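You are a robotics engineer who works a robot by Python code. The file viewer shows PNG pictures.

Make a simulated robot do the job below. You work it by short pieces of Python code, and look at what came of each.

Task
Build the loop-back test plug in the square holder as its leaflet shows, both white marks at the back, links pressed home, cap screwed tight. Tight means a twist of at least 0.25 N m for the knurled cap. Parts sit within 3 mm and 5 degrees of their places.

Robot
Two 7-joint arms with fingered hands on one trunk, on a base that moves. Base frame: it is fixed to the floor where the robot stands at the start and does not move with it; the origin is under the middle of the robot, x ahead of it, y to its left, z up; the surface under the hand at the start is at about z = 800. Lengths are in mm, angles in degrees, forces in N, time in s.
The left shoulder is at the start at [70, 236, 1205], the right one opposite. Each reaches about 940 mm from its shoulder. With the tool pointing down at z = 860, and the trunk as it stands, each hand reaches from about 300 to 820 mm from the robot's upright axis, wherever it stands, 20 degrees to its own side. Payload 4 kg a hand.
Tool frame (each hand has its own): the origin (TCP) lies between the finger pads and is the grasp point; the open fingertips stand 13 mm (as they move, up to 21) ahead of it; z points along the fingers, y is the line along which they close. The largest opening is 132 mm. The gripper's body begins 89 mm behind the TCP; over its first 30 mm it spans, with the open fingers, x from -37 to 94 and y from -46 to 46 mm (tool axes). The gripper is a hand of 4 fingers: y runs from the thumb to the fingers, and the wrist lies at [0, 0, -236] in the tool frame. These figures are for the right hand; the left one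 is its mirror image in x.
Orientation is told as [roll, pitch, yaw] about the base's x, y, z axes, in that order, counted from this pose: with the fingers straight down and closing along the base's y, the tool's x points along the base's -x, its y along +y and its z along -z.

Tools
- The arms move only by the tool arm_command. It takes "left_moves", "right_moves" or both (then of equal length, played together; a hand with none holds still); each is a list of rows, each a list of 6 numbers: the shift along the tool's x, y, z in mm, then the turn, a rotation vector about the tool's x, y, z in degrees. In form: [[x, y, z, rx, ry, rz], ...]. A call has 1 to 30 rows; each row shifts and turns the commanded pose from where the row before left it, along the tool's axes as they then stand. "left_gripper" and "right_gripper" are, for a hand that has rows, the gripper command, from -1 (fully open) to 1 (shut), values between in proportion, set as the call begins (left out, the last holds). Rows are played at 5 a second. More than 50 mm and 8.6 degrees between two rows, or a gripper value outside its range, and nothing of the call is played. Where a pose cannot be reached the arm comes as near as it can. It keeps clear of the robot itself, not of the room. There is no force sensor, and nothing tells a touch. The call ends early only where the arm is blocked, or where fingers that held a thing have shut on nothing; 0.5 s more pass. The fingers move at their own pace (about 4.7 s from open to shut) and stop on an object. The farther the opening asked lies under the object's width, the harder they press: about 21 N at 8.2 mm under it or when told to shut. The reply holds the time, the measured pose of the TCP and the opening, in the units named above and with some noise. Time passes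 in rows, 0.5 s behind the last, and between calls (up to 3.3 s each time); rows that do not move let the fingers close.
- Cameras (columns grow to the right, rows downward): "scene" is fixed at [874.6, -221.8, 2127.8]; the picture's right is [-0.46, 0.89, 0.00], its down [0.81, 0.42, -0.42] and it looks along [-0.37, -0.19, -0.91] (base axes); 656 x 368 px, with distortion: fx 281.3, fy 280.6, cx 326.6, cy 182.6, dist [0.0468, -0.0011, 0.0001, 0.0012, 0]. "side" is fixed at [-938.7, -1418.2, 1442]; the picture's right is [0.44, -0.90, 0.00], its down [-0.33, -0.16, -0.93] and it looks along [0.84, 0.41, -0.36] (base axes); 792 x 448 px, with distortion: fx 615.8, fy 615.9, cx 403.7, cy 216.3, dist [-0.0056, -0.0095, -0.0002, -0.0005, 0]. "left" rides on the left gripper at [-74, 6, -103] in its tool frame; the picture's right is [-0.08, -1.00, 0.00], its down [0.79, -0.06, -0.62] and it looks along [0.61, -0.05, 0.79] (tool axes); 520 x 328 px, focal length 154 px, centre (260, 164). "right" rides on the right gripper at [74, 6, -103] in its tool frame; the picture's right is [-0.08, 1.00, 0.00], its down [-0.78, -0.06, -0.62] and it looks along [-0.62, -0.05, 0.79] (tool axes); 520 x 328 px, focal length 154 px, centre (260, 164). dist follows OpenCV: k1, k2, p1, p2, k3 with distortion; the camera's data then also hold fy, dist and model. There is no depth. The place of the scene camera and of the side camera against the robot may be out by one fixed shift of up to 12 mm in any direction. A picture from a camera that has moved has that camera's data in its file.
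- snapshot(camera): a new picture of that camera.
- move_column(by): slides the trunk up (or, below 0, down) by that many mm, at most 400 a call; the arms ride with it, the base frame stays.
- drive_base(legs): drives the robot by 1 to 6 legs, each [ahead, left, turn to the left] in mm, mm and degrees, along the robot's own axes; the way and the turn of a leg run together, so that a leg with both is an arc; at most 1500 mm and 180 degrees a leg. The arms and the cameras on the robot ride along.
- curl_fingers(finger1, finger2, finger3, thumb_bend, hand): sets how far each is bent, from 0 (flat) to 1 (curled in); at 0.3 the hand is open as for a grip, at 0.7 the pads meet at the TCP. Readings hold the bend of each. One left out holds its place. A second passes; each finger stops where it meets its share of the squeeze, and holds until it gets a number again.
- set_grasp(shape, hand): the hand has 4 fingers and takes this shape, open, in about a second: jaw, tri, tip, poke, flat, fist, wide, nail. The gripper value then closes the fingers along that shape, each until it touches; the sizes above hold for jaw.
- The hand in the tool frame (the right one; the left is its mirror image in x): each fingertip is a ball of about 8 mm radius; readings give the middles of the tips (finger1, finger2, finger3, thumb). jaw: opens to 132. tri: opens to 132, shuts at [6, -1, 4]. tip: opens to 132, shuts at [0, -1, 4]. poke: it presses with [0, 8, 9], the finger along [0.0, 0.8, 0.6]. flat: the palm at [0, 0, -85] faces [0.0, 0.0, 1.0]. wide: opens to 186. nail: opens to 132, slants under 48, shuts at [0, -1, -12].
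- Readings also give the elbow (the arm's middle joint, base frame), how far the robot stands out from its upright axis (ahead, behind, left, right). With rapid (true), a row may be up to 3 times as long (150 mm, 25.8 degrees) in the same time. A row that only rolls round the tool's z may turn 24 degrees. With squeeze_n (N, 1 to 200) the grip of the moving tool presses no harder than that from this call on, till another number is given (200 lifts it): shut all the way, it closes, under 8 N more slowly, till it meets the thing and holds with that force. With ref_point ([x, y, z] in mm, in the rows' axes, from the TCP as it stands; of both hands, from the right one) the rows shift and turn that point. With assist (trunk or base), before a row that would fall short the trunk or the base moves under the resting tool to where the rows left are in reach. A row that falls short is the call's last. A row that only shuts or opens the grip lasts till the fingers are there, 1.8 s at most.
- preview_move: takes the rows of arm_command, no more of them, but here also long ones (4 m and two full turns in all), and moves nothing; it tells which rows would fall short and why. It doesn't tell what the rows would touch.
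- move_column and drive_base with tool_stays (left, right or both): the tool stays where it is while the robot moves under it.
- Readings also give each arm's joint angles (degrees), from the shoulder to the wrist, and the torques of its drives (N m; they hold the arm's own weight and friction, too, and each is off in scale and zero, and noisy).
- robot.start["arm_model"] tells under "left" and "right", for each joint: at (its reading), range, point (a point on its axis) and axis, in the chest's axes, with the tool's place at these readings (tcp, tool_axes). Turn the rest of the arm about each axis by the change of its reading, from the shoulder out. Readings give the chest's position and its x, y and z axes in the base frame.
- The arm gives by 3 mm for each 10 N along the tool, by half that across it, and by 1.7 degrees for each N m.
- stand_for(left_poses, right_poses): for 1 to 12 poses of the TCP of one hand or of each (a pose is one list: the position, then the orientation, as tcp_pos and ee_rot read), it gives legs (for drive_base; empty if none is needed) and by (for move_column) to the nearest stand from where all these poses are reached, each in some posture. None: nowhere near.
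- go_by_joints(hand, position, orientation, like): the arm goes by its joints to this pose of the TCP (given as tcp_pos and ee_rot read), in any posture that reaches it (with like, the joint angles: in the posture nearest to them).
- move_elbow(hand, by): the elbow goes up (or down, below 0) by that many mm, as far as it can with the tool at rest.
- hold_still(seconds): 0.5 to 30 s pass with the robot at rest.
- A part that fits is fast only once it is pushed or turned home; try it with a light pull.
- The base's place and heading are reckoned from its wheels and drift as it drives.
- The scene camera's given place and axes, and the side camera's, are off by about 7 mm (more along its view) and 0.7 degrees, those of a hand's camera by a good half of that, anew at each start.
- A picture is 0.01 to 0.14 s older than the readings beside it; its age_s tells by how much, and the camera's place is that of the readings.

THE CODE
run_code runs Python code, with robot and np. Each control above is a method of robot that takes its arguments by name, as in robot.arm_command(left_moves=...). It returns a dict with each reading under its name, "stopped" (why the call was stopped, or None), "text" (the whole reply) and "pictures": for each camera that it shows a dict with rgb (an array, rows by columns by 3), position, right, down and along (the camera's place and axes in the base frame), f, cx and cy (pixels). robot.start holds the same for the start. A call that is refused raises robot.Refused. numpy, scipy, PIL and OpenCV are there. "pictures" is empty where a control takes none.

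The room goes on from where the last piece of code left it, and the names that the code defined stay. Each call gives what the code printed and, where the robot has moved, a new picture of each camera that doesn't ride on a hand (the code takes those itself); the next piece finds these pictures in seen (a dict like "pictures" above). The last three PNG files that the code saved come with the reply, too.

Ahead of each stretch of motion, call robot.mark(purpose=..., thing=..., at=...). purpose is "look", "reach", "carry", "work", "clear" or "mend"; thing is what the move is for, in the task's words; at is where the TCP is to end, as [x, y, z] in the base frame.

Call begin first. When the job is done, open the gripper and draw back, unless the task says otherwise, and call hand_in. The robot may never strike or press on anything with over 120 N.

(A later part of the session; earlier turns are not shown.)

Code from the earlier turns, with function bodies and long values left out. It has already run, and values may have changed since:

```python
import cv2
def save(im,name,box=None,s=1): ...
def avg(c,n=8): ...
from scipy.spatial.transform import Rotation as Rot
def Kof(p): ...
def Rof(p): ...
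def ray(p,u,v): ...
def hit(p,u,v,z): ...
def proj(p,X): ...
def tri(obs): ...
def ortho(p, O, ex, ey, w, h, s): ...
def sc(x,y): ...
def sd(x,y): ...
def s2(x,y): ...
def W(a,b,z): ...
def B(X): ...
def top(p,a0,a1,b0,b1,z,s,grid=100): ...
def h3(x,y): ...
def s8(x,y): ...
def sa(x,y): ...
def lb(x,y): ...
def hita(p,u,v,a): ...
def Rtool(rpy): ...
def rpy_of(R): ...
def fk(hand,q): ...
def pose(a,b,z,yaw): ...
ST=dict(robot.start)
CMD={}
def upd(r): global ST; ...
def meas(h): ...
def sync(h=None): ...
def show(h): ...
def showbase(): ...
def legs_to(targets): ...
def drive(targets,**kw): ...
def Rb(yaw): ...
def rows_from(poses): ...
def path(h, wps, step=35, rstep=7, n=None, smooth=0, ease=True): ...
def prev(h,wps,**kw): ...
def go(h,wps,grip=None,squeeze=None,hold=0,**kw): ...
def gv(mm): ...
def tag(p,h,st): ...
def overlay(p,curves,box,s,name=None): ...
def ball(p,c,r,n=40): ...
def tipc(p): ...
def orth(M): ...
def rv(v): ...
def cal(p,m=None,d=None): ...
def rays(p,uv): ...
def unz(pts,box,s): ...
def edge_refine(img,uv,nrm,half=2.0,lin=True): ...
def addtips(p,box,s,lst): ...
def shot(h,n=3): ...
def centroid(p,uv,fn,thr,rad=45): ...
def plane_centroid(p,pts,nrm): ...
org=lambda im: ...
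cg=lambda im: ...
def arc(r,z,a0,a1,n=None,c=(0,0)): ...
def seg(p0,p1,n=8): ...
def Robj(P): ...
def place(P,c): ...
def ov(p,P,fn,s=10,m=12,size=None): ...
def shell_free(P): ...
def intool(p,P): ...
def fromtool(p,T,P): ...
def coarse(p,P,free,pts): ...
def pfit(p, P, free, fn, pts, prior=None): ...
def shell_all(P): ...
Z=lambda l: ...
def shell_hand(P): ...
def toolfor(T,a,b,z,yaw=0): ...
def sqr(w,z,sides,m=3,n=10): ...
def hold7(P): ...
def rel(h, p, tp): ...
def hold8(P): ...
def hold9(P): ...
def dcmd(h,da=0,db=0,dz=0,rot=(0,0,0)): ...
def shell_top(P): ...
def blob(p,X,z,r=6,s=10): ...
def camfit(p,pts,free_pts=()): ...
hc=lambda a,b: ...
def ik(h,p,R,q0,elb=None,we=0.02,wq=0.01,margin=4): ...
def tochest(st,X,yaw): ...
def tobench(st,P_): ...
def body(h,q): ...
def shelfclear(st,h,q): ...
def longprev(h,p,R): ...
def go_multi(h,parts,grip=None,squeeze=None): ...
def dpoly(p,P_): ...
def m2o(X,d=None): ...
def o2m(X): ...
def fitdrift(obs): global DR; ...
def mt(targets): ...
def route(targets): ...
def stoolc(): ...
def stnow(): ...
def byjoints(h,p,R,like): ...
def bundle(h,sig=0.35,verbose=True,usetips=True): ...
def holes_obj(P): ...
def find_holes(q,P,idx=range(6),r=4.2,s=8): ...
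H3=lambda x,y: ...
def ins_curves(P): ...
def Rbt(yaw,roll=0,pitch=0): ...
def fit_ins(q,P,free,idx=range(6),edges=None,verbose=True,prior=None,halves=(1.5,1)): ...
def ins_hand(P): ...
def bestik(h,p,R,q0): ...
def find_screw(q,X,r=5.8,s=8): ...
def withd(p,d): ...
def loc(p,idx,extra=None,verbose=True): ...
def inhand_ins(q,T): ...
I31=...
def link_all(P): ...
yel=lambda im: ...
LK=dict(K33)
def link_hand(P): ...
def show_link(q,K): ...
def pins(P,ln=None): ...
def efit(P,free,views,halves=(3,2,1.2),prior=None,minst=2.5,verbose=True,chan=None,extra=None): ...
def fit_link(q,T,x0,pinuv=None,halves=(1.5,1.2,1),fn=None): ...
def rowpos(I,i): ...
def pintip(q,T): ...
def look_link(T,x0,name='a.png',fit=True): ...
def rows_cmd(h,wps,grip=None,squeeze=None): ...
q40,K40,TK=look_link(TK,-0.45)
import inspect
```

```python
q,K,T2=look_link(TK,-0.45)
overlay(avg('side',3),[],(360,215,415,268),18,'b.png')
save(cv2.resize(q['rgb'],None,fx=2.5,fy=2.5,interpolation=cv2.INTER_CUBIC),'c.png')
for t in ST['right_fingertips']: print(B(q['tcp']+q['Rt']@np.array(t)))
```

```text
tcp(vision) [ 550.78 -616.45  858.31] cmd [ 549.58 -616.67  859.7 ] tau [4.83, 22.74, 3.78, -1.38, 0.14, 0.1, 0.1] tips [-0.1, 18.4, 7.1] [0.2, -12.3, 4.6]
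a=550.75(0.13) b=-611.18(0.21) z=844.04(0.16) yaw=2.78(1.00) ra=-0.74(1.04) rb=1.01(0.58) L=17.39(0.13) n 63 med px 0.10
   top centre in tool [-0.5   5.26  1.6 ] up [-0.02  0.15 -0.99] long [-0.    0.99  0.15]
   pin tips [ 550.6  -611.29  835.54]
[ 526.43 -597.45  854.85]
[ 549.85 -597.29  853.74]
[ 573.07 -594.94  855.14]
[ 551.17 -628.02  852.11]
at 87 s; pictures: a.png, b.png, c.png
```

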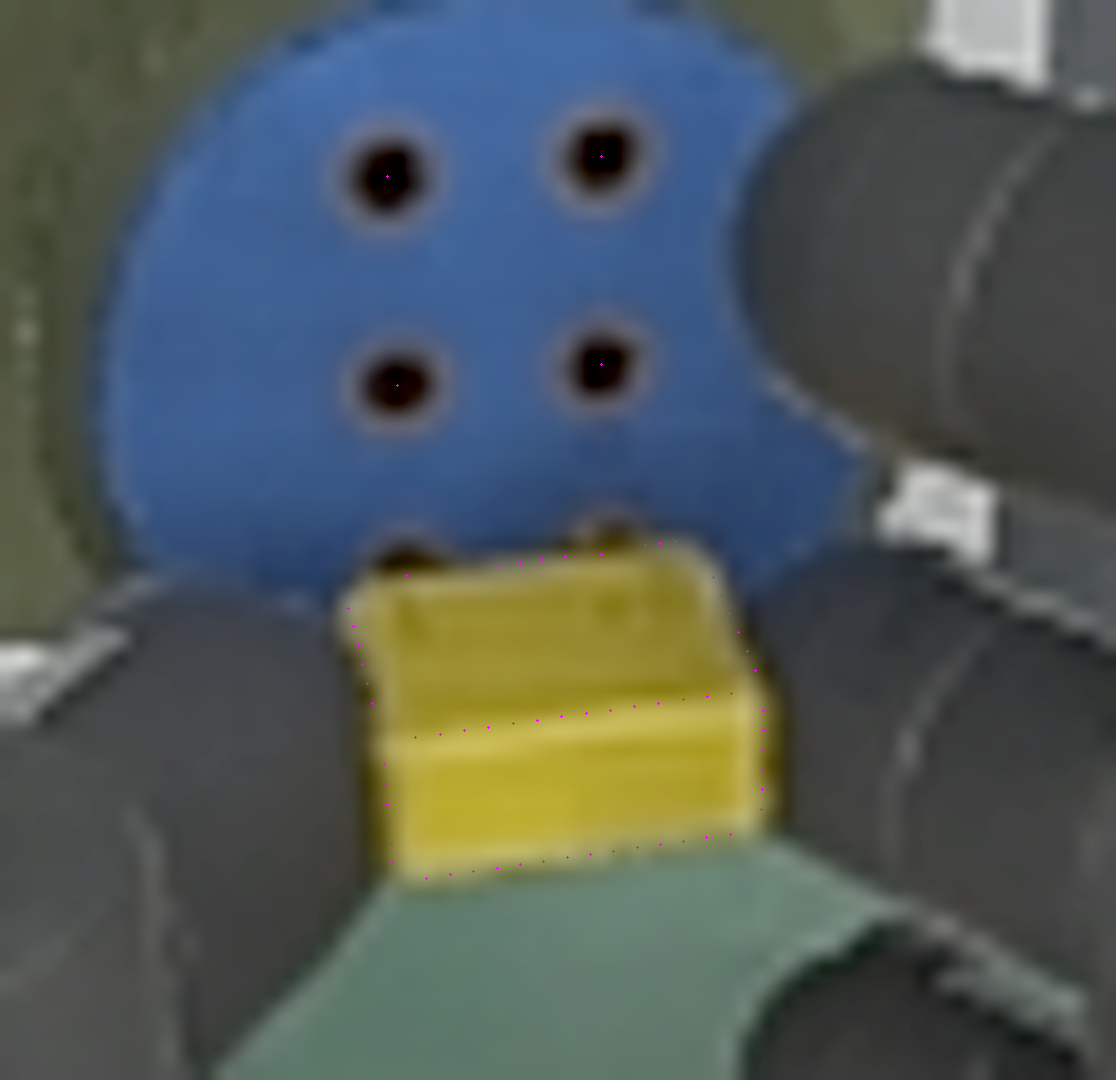

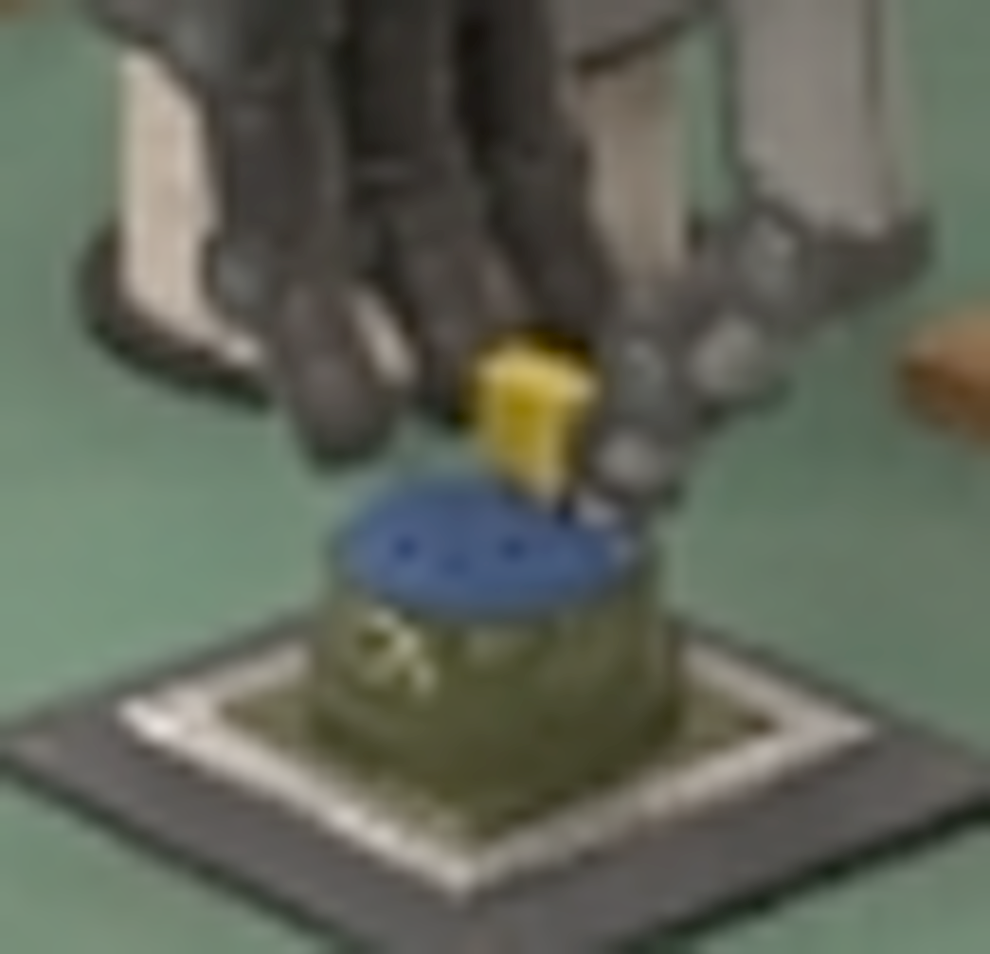

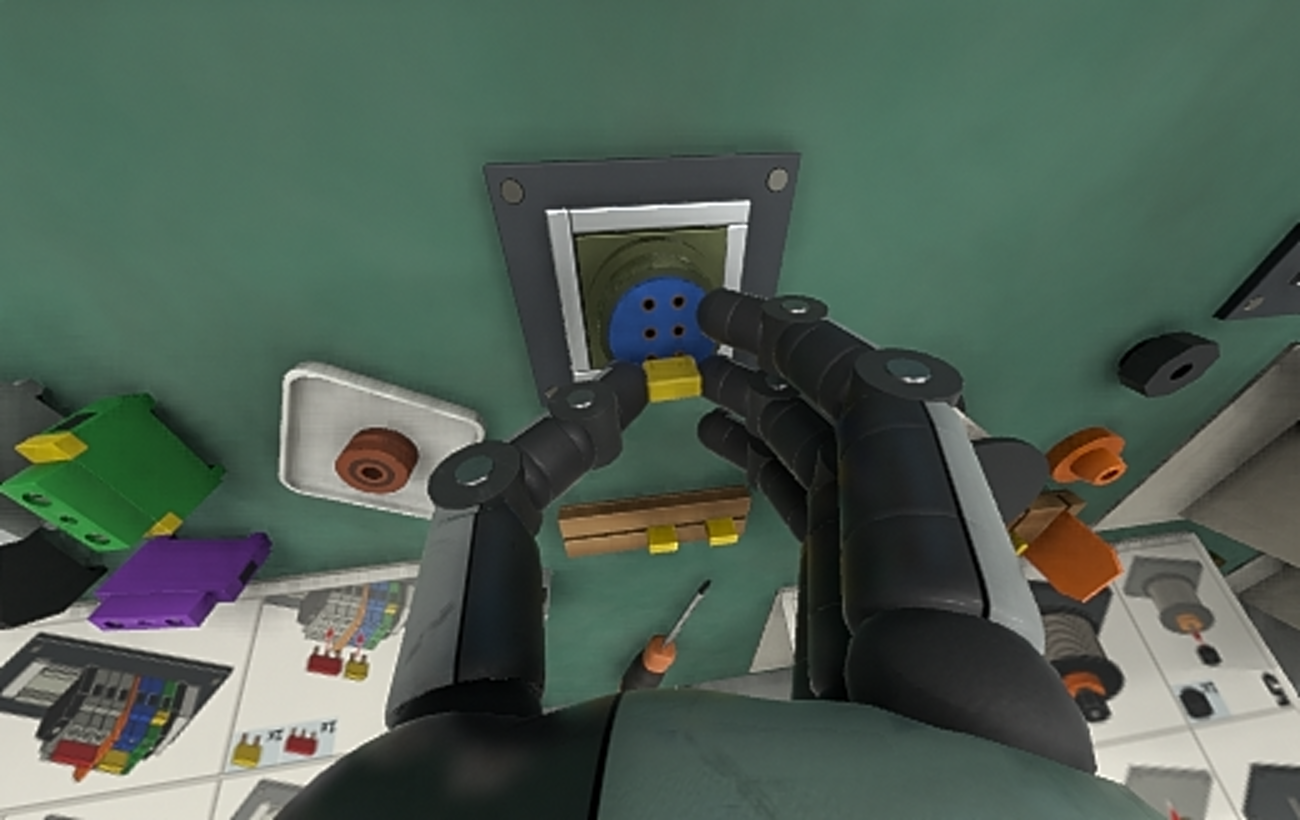

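```python
t=dcmd('right',-0.1,0,-6.5)
robot.mark(purpose='work',thing='first yellow link',at=t[0].tolist())
r=go('right',[t],n=3)
q,K,T2=look_link(TK,-0.45)
overlay(avg('side',3),[],(360,215,415,268),18,'b.png')
for t in ST['right_fingertips']: print(B(q['tcp']+q['Rt']@np.array(t)))
```

```text
err [ 1.8  -1.32  1.9 ] [-0.05 -0.04 -0.01]
tcp(vision) [ 550.68 -616.77  854.35] cmd [ 549.48 -616.67  853.2 ] tau [4.03, 19.85, 3.05, -1.02, 0.2, 0.24, 0.05] tips [0.3, 20.3, 7.2] [0.0, -10.7, 3.0]
a=550.66(0.13) b=-611.25(0.20) z=840.17(0.16) yaw=2.14(1.00) ra=-1.78(1.01) rb=0.97(0.57) L=17.55(0.14) n 63 med px 0.10
   top centre in tool [-0.51  5.77  1.56] up [-0.02  0.16 -0.99] long [-0.01  0.99  0.16]
   pin tips [ 550.51 -611.51  831.67]
[ 526.35 -597.77  850.83]
[ 549.27 -595.75  849.85]
[ 572.98 -595.29  851.09]
[ 551.2  -626.97  849.99]
at 88 s; pictures: scene, side, a.png, b.png
```

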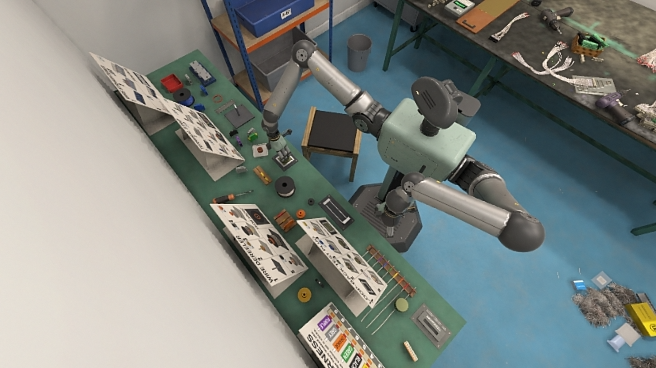

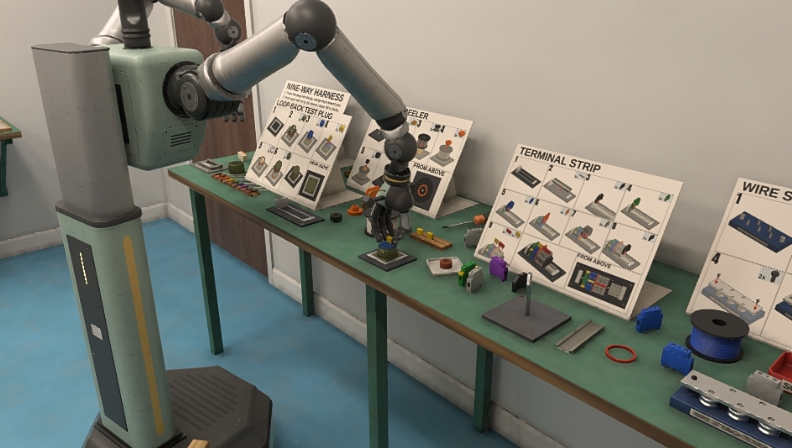

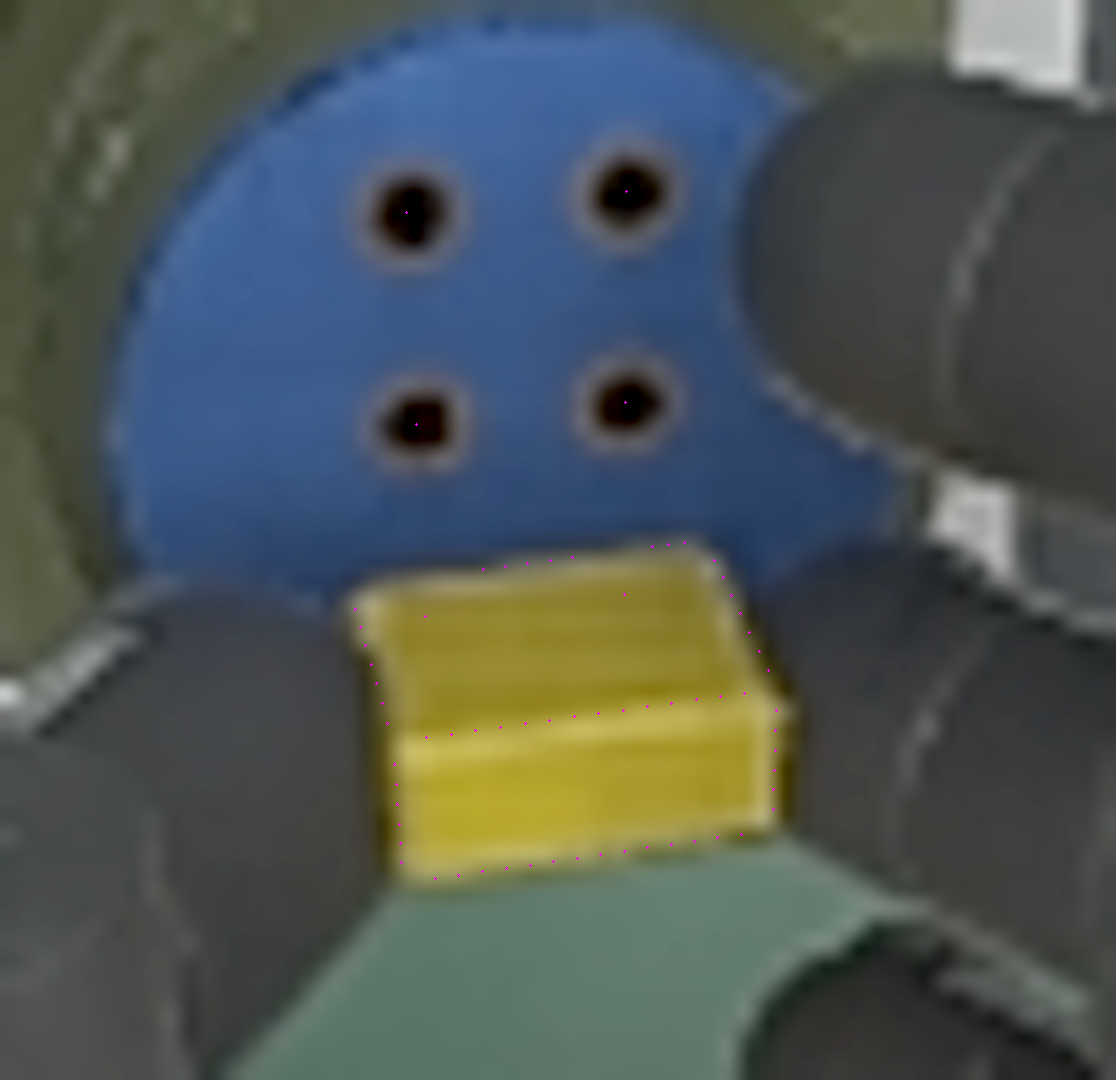

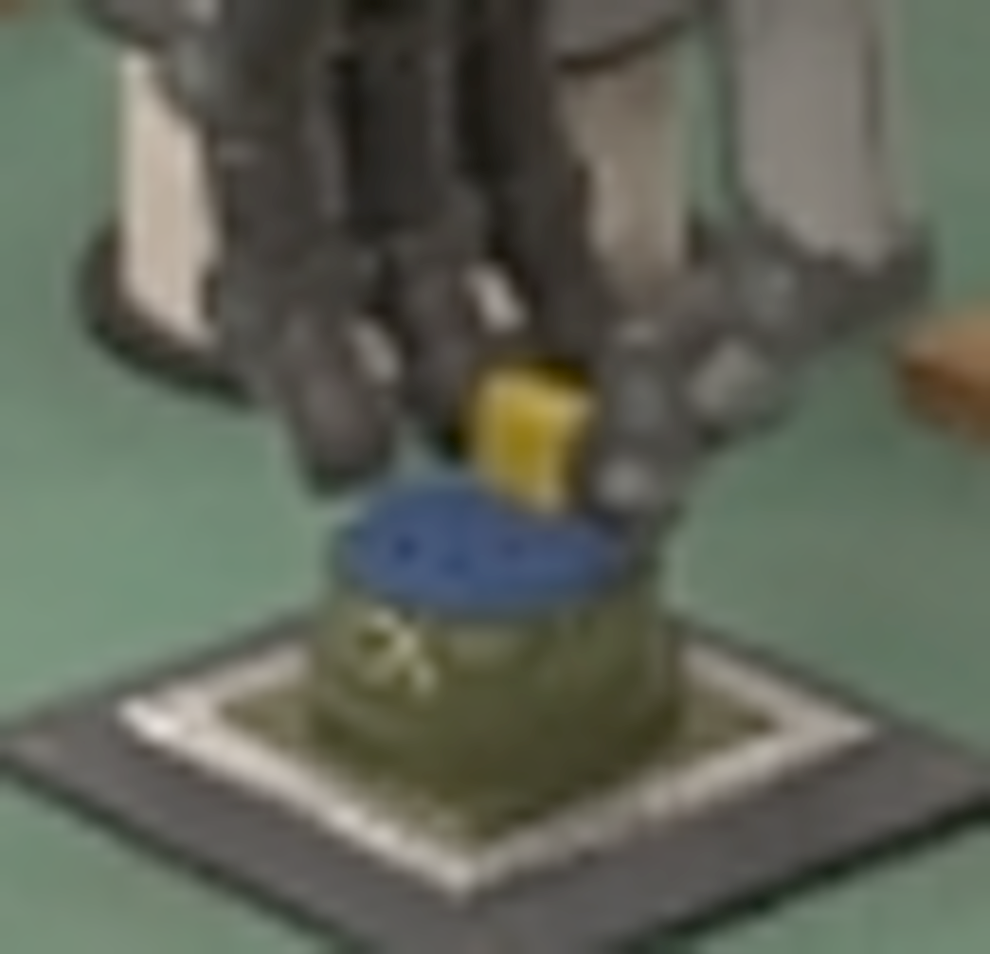

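```python
t=dcmd('right',0,0,-4)
robot.mark(purpose='work',thing='first yellow link',at=t[0].tolist())
r=go('right',[t],n=2)
q,K,T2=look_link(T2,-0.45)
overlay(avg('side',3),[],(360,215,415,268),18,'b.png')
for t in ST['right_fingertips']: print(B(q['tcp']+q['Rt']@np.array(t)))
Kf=efit(dict(K,a=549.94),['b','z','yaw','ra','rb','L'],[(q,link_hand)],halves=(1.5,1.2,1))
```

```text
err [ 0.25 -2.02  4.5 ] [-0.21 -0.19 -0.11]
tcp(vision) [ 551.12 -617.16  852.93] cmd [ 549.48 -616.67  849.2 ] tau [2.88, 16.67, 2.42, -0.51, 0.34, 0.17, 0.0] tips [-0.1, 20.3, 7.6] [-0.3, -8.7, 2.5]
a=551.00(0.13) b=-610.37(0.22) z=839.69(0.16) yaw=2.10(1.09) ra=-7.27(1.14) rb=0.95(0.58) L=17.56(0.17) n 62 med px 0.13
   top centre in tool [-0.54  8.41  1.03] up [-0.02  0.25 -0.97] long [-0.01  0.97  0.25]
   pin tips [ 550.85 -611.44  831.26]
[ 526.79 -598.18  849.3 ]
[ 550.11 -596.08  847.97]
[ 573.43 -595.69  849.66]
[ 551.85 -625.45  849.35]
b=-610.80(0.24) z=841.28(0.19) yaw=1.68(1.16) ra=-7.77(1.24) rb=0.83(0.63) L=17.29(0.19) n 62 med px 0.11
at 89 s; pictures: scene, side, a.png, b.png
```

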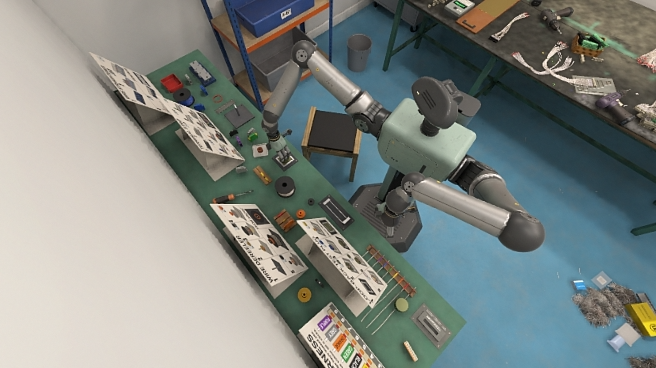

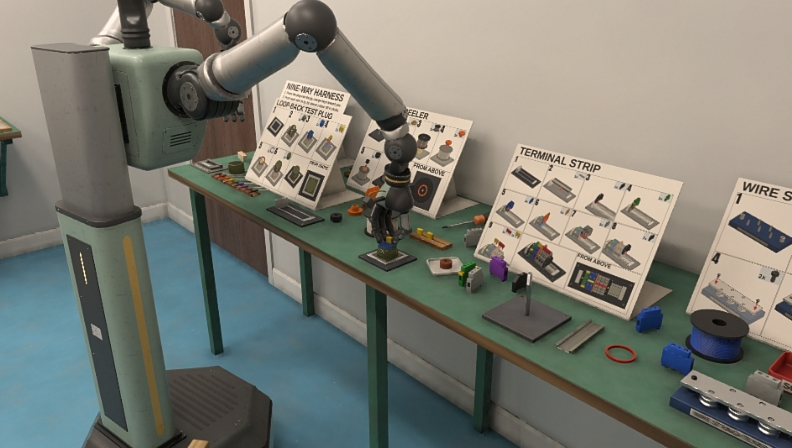

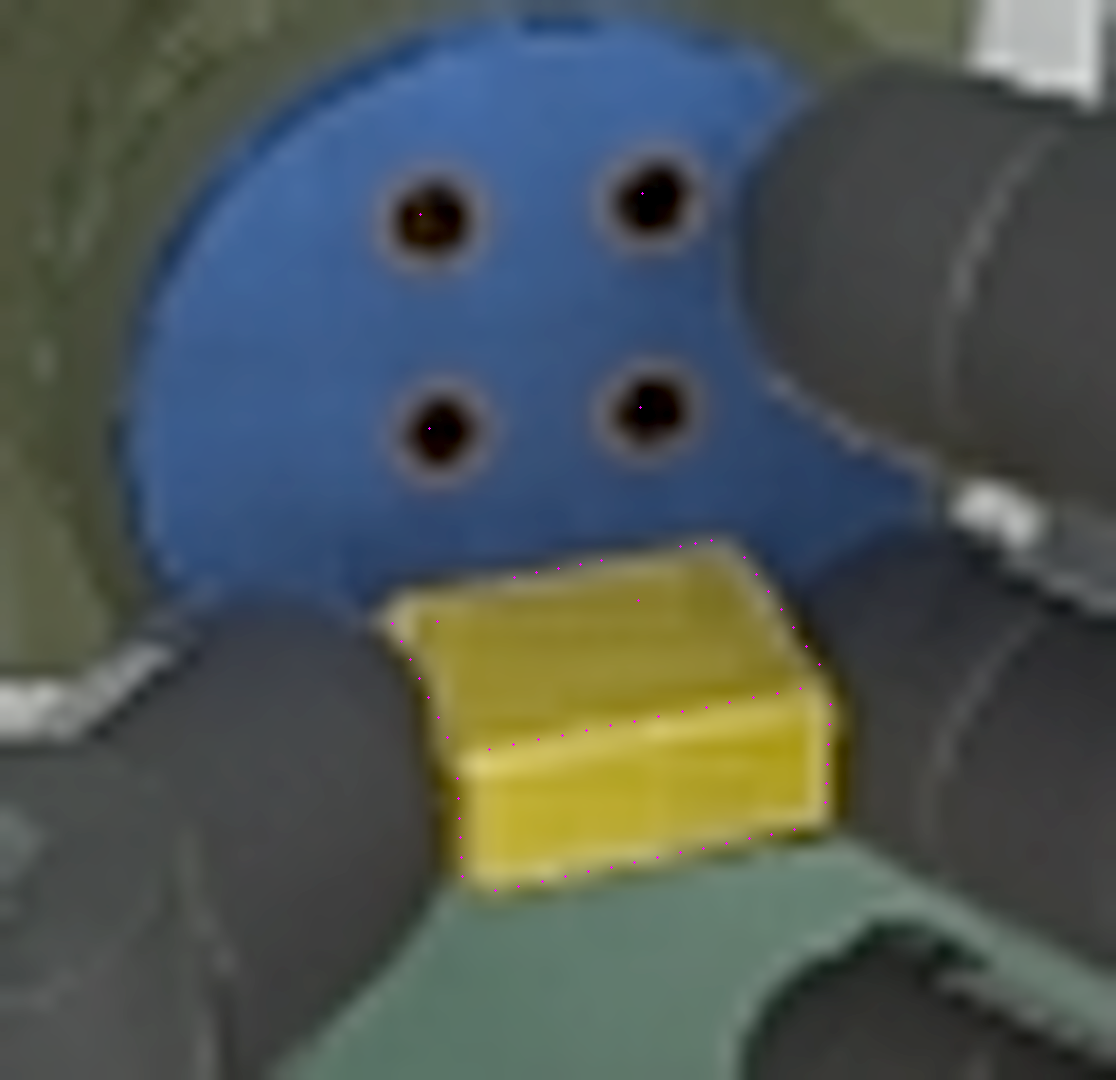

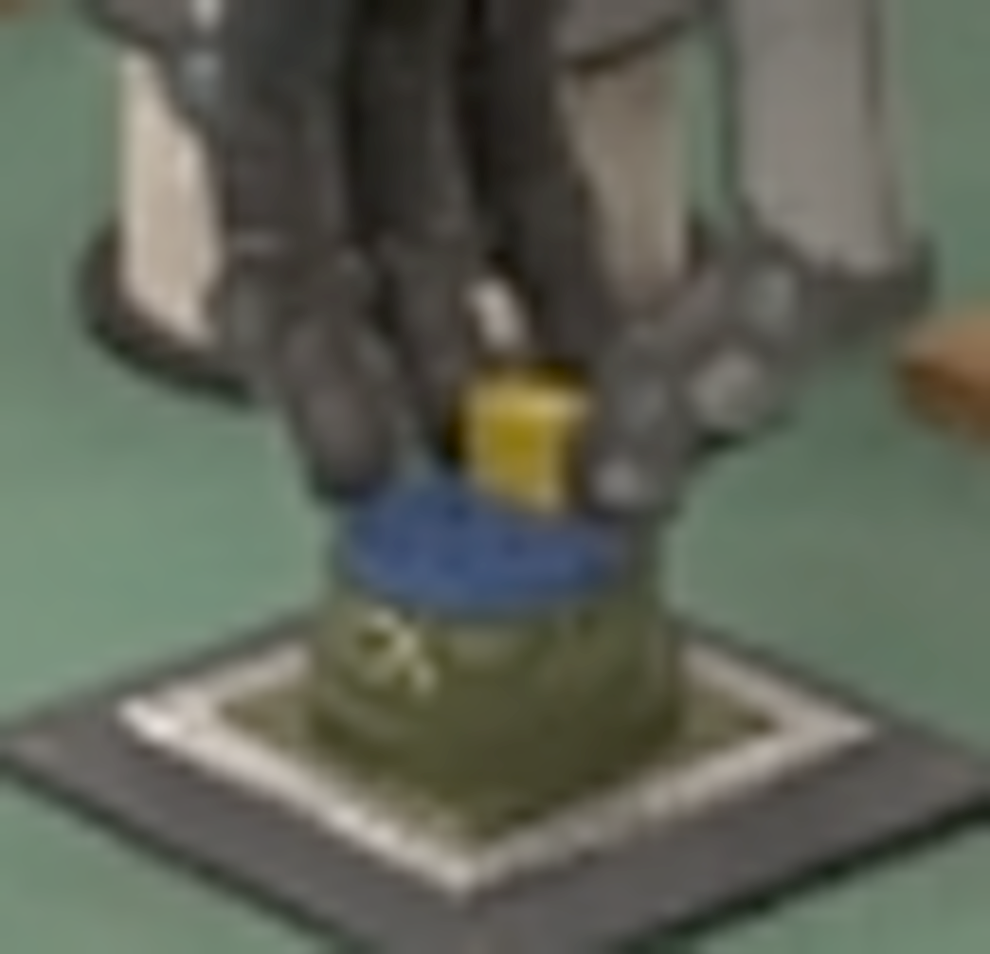

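```python
t0=dcmd('right',0,0,6)
t1=(W(549.3,-615,857),CMD['right'][1]); t2=(W(549.0,-612,870),Rbt(2,3))
robot.mark(purpose='reach',thing='top of the first yellow link',at=t2[0].tolist())
r=go('right',[t0],n=1)
q,K,T2=look_link(T2,-0.45)
r=go_multi('right',[([t0],dict(n=2)),([t1],dict(n=1)),([t2],dict(n=2))],grip=gv(28))
show('right')
p=shot('right'); q=loc(p,[0,1]); print(B(q['tcp']))
save(overlay(q,[place(I31,holes_obj(I31))],(232,100,302,170),16),'c.png')
overlay(avg('side',3),[],(360,215,415,268),18,'b.png')
```

```text
err [-0.14 -0.46 -0.8 ] [ 0.29  0.06 -0.11]
tcp(vision) [ 550.83 -616.62  853.84] cmd [ 549.48 -616.67  855.2 ] tau [5.35, 22.93, 3.21, -1.06, 0.27, 0.24, 0.12] tips [-0.1, 20.3, 7.6] [0.3, -9.8, 3.4]
a=550.79(0.13) b=-610.09(0.21) z=840.01(0.16) yaw=3.45(1.01) ra=-4.64(1.03) rb=0.59(0.57) L=17.59(0.15) n 63 med px 0.10
   top centre in tool [-0.49  7.47  1.47] up [-0.01  0.21 -0.98] long [0.01 0.98 0.21]
   pin tips [ 550.7  -610.78  831.54]
err [ 0.59  2.04 -0.6 ] [-0.16 -0.16  0.1 ]
right t 92.5 bench [ 549.59 -609.96  869.4 ] rot [2.9, -0.2, -18.9] gap 27.6 
  q [0.2, 124.1, -42.8, 114.6, -37.8, 18.5, 27.7] tau [4.63, 22.26, 3.87, -1.49, -0.07, 0.06, 0.08] 
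  elbow [ 335.78 -608.8  1380.5 ] chest [ 146.34 -103.86 1203.8 ] tips [[22.6, 21.8, 5.0], [-0.2, 22.1, 6.2], [-22.5, 21.4, 4.9], [-0.8, -24.5, 3.9]]
loc d [ 0.28 -0.34 -0.43] [-0.02 -0.02 -0.02] rad [3.4 3.3] res [-0.02  0.01  0.01 -0.01]
[ 549.88 -610.29  868.97]
at 92 s; pictures: scene, side, a.png, c.png, b.png
```

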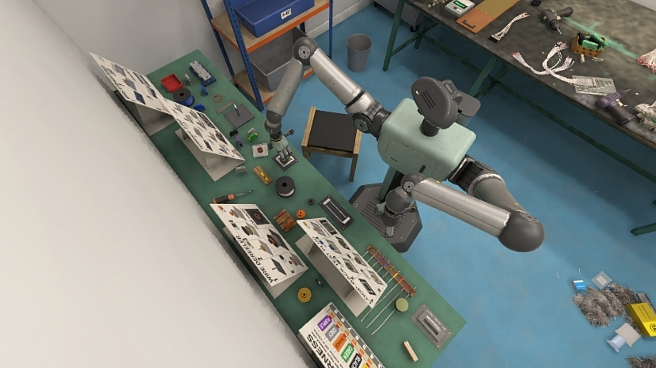

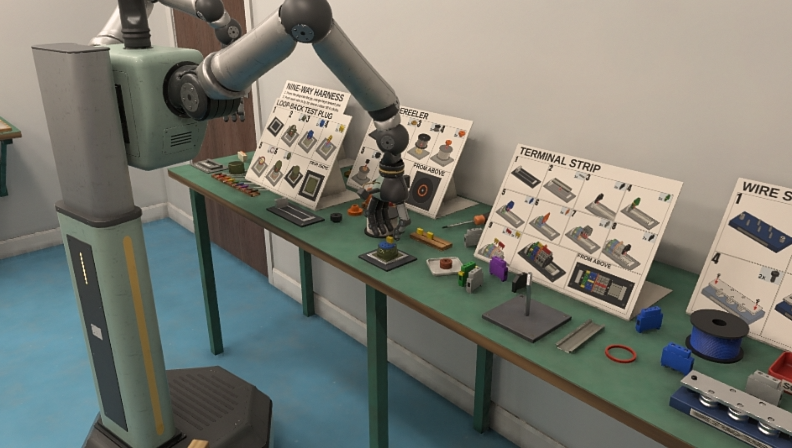

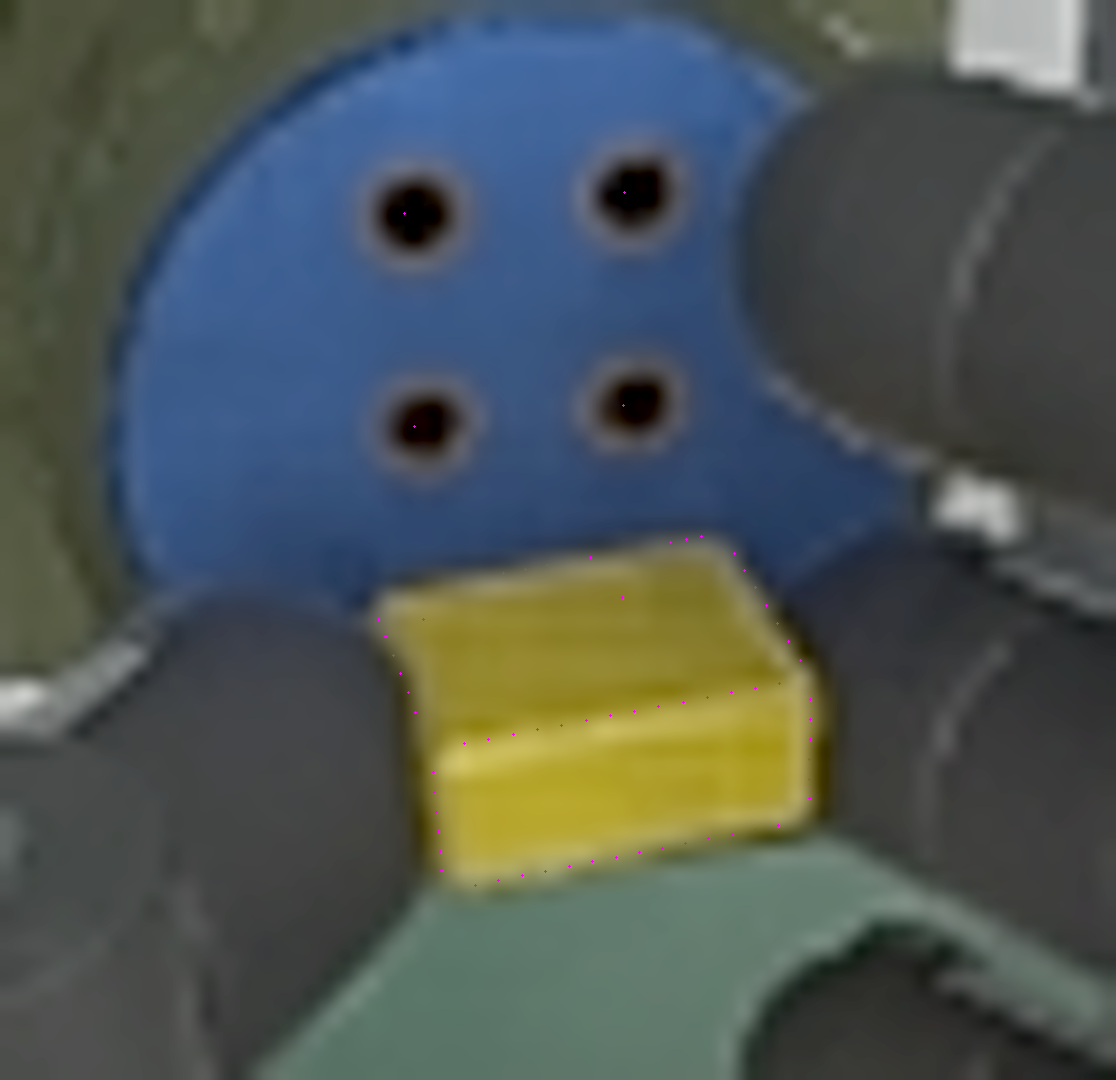

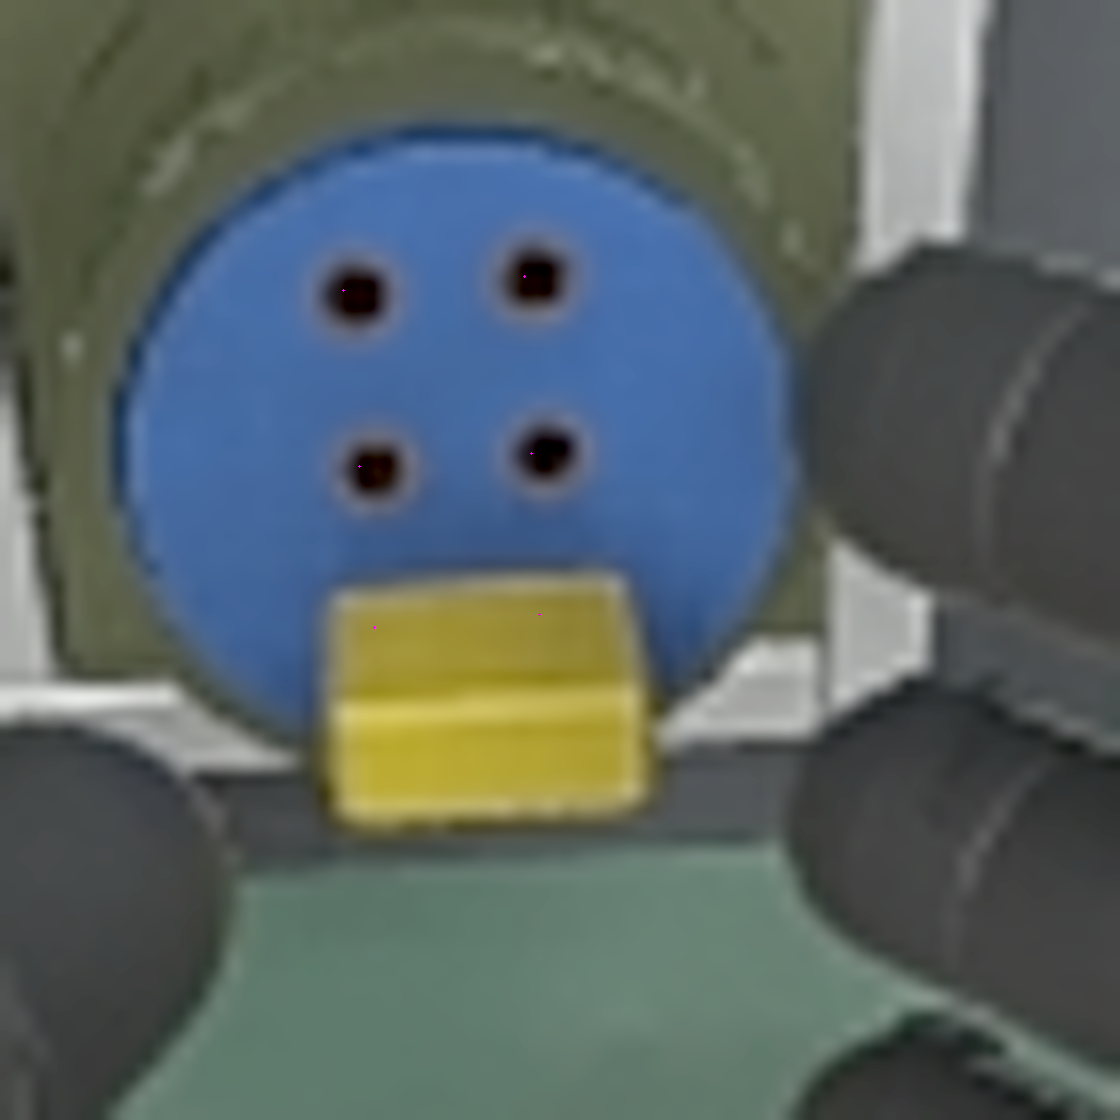

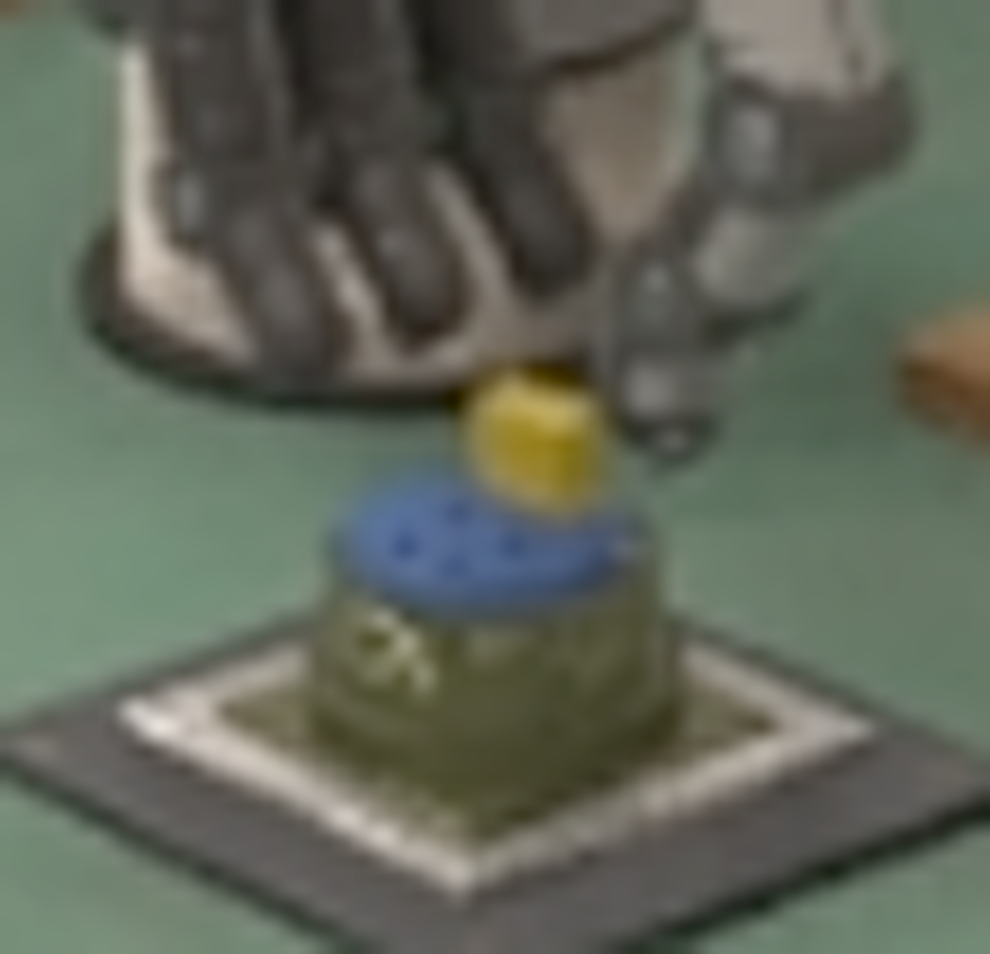

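```python
print(I31, LK); print(holes_obj(I31))
ho=holes_obj(I31); idx=[i for i in range(6) if ho[i][0]<5]; print(idx)
I32=fit_ins(q,I31,['a','b','yaw'],idx=idx)
print([rowpos(I32,i) for i in (1,0,-1)])
rp=rowpos(I32,1)
K1=efit(dict(LK,a=rp[0],b=rp[1],z=840,yaw=1,ra=0,rb=0),['b','z','yaw','ra','L'],[(q,link_all)],halves=(2,1.5,1))
K1b=efit(K1,['a','b','z','yaw','ra','rb','L'],[(q,link_all)],halves=(1.2,1))
K1c=efit(K1,['b','z','yaw','ra','L','T','Hh'],[(q,link_all)],halves=(1.2,1))
save(overlay(q,[place(I32,holes_obj(I32))]+[place(K1,c) for c in link_all(K1)],(232,100,302,170),16),'c.png')
q_pre=q; side_pre=avg('side',8)
```

```text
{'a': np.float64(540.4162936064863), 'b': np.float64(-611.4806144013689), 'z': np.float64(811.720578575744), 'H': 27.0, 'yaw': np.float64(1.2674016569081172), 'hx': -1.0, 'pr': 10.523100303951368, 'pc': 10.000886524822697, 'r': 19.45, 'ra': 0, 'rb': 0} {'a': np.float64(690.7677833694656), 'b': np.float64(-652.6416331913438), 'z': 811, 'yaw': np.float64(-0.38430393826411424), 'ra': 0, 'rb': 0, 'T': np.float64(7.942474691910674), 'L': np.float64(17.63640453782828), 'Hh': np.float64(13.396544972217763)}
[[-11.52   5.    27.  ]
 [-11.52  -5.    27.  ]
 [ -1.     5.    27.  ]
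 [ -1.    -5.    27.  ]
 [  9.52   5.    27.  ]
 [  9.52  -5.    27.  ]]
[0, 1, 2, 3]
a=540.69(0.05) b=-610.64(0.06) yaw=2.41(0.37) n 8 rms 0.28
[array([ 550.21, -610.24,  838.72]), array([ 539.69, -610.68,  838.72]), array([ 529.18, -611.12,  838.72])]
b=-609.87(0.25) z=840.57(0.09) yaw=1.07(1.11) ra=1.72(1.30) L=17.31(0.14) n 61 med px 0.10
a=550.41(0.70) b=-609.84(0.26) z=840.22(1.28) yaw=1.05(1.11) ra=1.72(1.31) rb=-0.02(0.65) L=17.37(0.23) n 61 med px 0.11
b=-609.87(0.26) z=840.60(0.21) yaw=1.04(1.11) ra=1.77(1.32) L=17.33(0.14) T=7.93(0.13) Hh=13.34(0.24) n 61 med px 0.11
at 92 s; pictures: c.png
```

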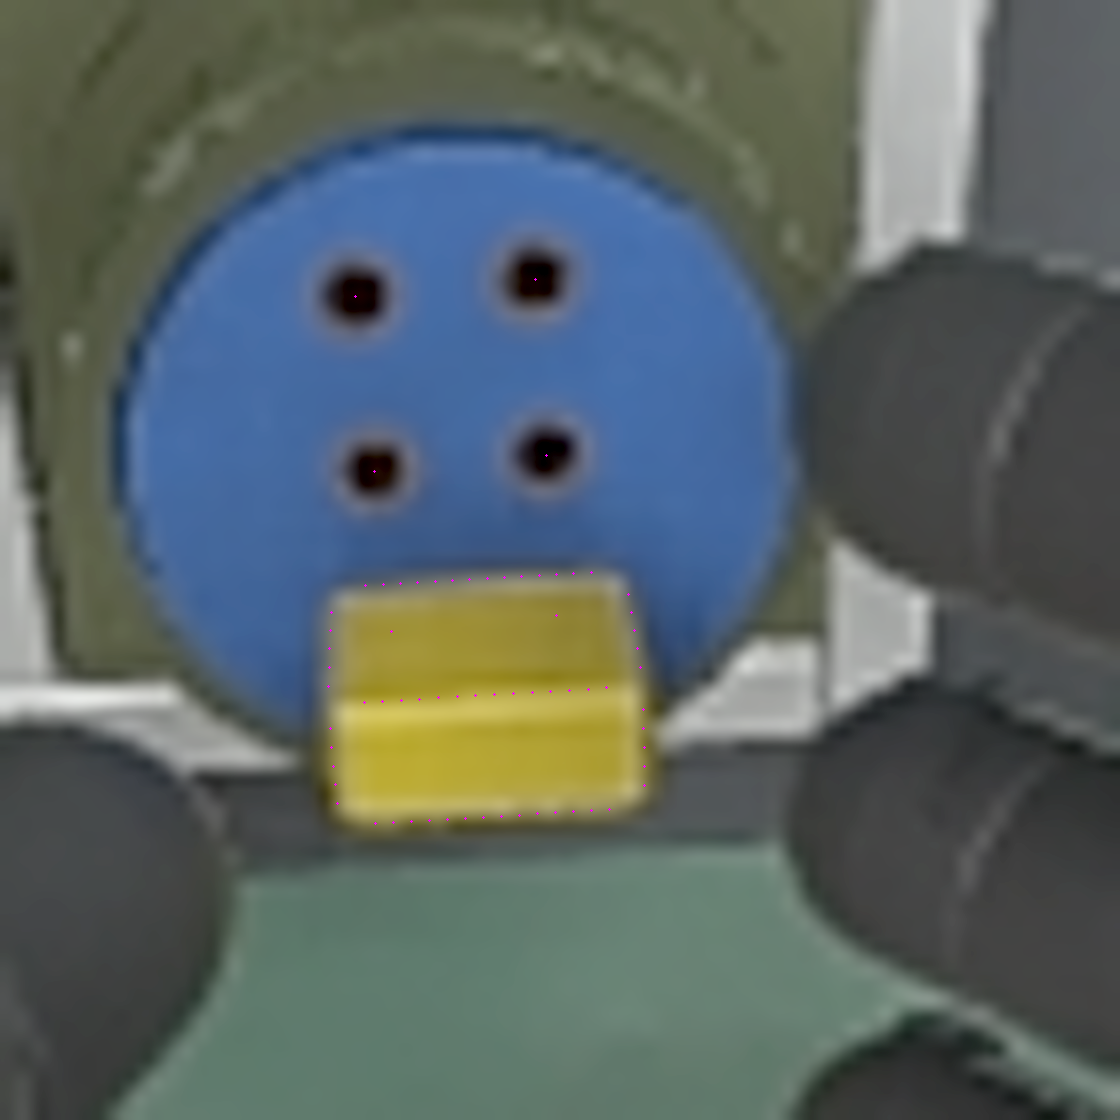

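```python
def tip_pose(a,b,ztop,i=1,R=None,rad=8):
    R=Rbt(2,0) if R is None else R
    return (W(a,b,ztop+rad)-R@np.array(ST['right_fingertips'][i]),R)
off=W(-0.8,0,1.0)  # cmd - vision
p0,R0=tip_pose(550.2,-609.8,854.0); p0=p0+off; print(B(p0))
robot.mark(purpose='work',thing='first yellow link',at=(p0+W(0,0,-5)).tolist())
r=go_multi('right',[([(p0+W(0,0,3.5),R0)],dict(n=2)),([(p0+W(0,0,-5),R0)],dict(n=4))])
def look_press(I,idx,name='a.png'):
    p=shot('right'); q=loc(p,[0,1],verbose=False); print('tcp(vision)',B(q['tcp']),'cmd',B(CMD['right'][0]),'tau',ST['right_joint torques'],'tips',ST['right_fingertips'])
    print('  tip2',B(q['tcp']+q['Rt']@np.array(ST['right_fingertips'][1])))
    c=proj(q,W(I['a']+3,I['b'],842)[None])[0].astype(int)
    q['box']=(c[0]-35,c[1]-35,c[0]+35,c[1]+35)
    return q
q=look_press(I32,idx)
save(overlay(q,[place(I32,holes_obj(I32))]+[place(K1,c) for c in link_all(K1)],q['box'],16),'a.png')
overlay(avg('side',3),[],(360,215,415,268),18,'b.png')
```

```text
[ 549.97 -631.89  869.2 ]
err [0.38 0.16 2.5 ] [  0.18  -0.13 -18.8 ]
Traceback (most recent call last):
  File "code73", line 14, in <module>
    q=look_press(I32,idx)
  File "code73", line 9, in look_press
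    p=shot('right'); q=loc(p,[0,1],verbose=False); print('tcp(vision)',B(q['tcp']),'cmd',B(CMD['right'][0]),'tau',ST['right_joint torques'],'tips',ST['right_fingertips'])
                       ~~~^^^^^^^^^^^^^^^^^^^^^^^
  File "code50", line 18, in loc
    s=least_squares(lambda d: np.r_[(proj(withd(p,d),X3)-uv).ravel()/0.12,d[:3]/0.8,d[3:]/0.15],d); d=s.x
ValueError: Residuals are not finite in the initial point.
at 94 s; pictures: scene, side
```

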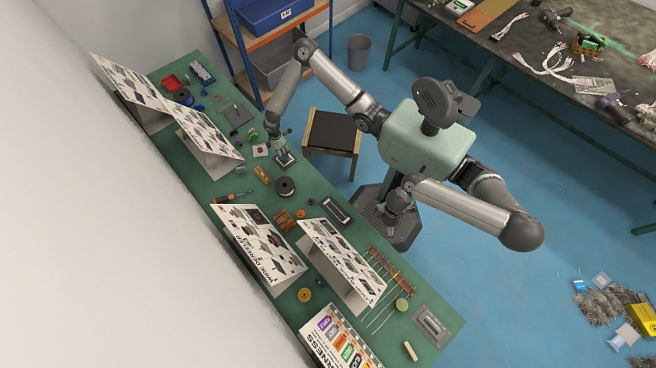

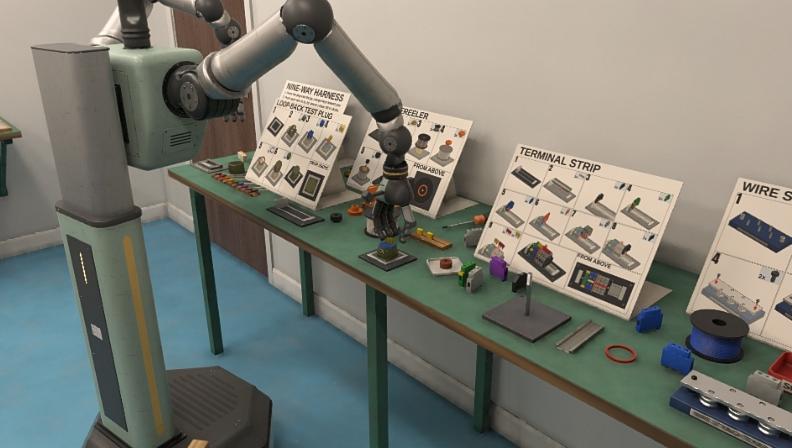

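```python
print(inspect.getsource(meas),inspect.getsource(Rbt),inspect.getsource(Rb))
R0=np.diag([-1.,1,-1])
import types
def names(co):
    s=set(co.co_names)
    for c in co.co_consts:
        if isinstance(c,types.CodeType): s|=names(c)
    return s
G=globals(); used={}
for k,v in list(G.items()):
    if isinstance(v,types.FunctionType) and v.__globals__ is G:
        for nme in names(v.__code__):
            if nme in G and not isinstance(G[nme],(types.FunctionType,types.ModuleType,type)): used.setdefault(nme,[]).append(k)
print({k:v[:3] for k,v in used.items()})
show('right'); print(Rot.from_matrix(meas('right')[1]@CMD['right'][1].T).as_rotvec(degrees=True))
q=look_press(I32,idx)
save(overlay(q,[place(I32,holes_obj(I32))]+[place(K1,c) for c in link_all(K1)],q['box'],16),'a.png')
overlay(avg('side',3),[],(360,215,415,268),18,'b.png')
```

```text
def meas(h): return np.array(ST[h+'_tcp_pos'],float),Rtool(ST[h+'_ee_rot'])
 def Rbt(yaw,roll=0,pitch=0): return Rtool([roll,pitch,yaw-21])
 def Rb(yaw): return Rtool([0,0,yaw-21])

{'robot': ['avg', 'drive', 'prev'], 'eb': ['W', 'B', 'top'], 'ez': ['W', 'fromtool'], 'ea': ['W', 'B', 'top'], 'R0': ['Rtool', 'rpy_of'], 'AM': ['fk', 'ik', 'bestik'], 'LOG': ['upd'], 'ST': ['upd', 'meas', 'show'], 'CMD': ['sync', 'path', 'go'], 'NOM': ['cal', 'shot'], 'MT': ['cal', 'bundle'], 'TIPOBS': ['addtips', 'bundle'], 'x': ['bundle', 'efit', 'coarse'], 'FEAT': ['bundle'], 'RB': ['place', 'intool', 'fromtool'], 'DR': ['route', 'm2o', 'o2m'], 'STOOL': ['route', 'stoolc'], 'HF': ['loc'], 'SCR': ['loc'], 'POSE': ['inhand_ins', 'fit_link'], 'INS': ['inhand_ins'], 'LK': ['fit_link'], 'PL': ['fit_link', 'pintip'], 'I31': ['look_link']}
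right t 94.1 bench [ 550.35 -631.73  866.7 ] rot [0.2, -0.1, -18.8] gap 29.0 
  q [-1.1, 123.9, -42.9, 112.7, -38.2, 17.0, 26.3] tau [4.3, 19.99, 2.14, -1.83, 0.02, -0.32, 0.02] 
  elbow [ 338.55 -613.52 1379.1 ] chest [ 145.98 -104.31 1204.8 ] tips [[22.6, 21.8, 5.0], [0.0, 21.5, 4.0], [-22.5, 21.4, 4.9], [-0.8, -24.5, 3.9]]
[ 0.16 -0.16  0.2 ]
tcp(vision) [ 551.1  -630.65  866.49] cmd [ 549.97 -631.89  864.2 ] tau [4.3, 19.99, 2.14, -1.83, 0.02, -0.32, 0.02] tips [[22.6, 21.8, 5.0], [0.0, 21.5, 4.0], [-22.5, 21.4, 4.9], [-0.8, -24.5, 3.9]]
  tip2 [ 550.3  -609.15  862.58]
at 94 s; pictures: a.png, b.png
```

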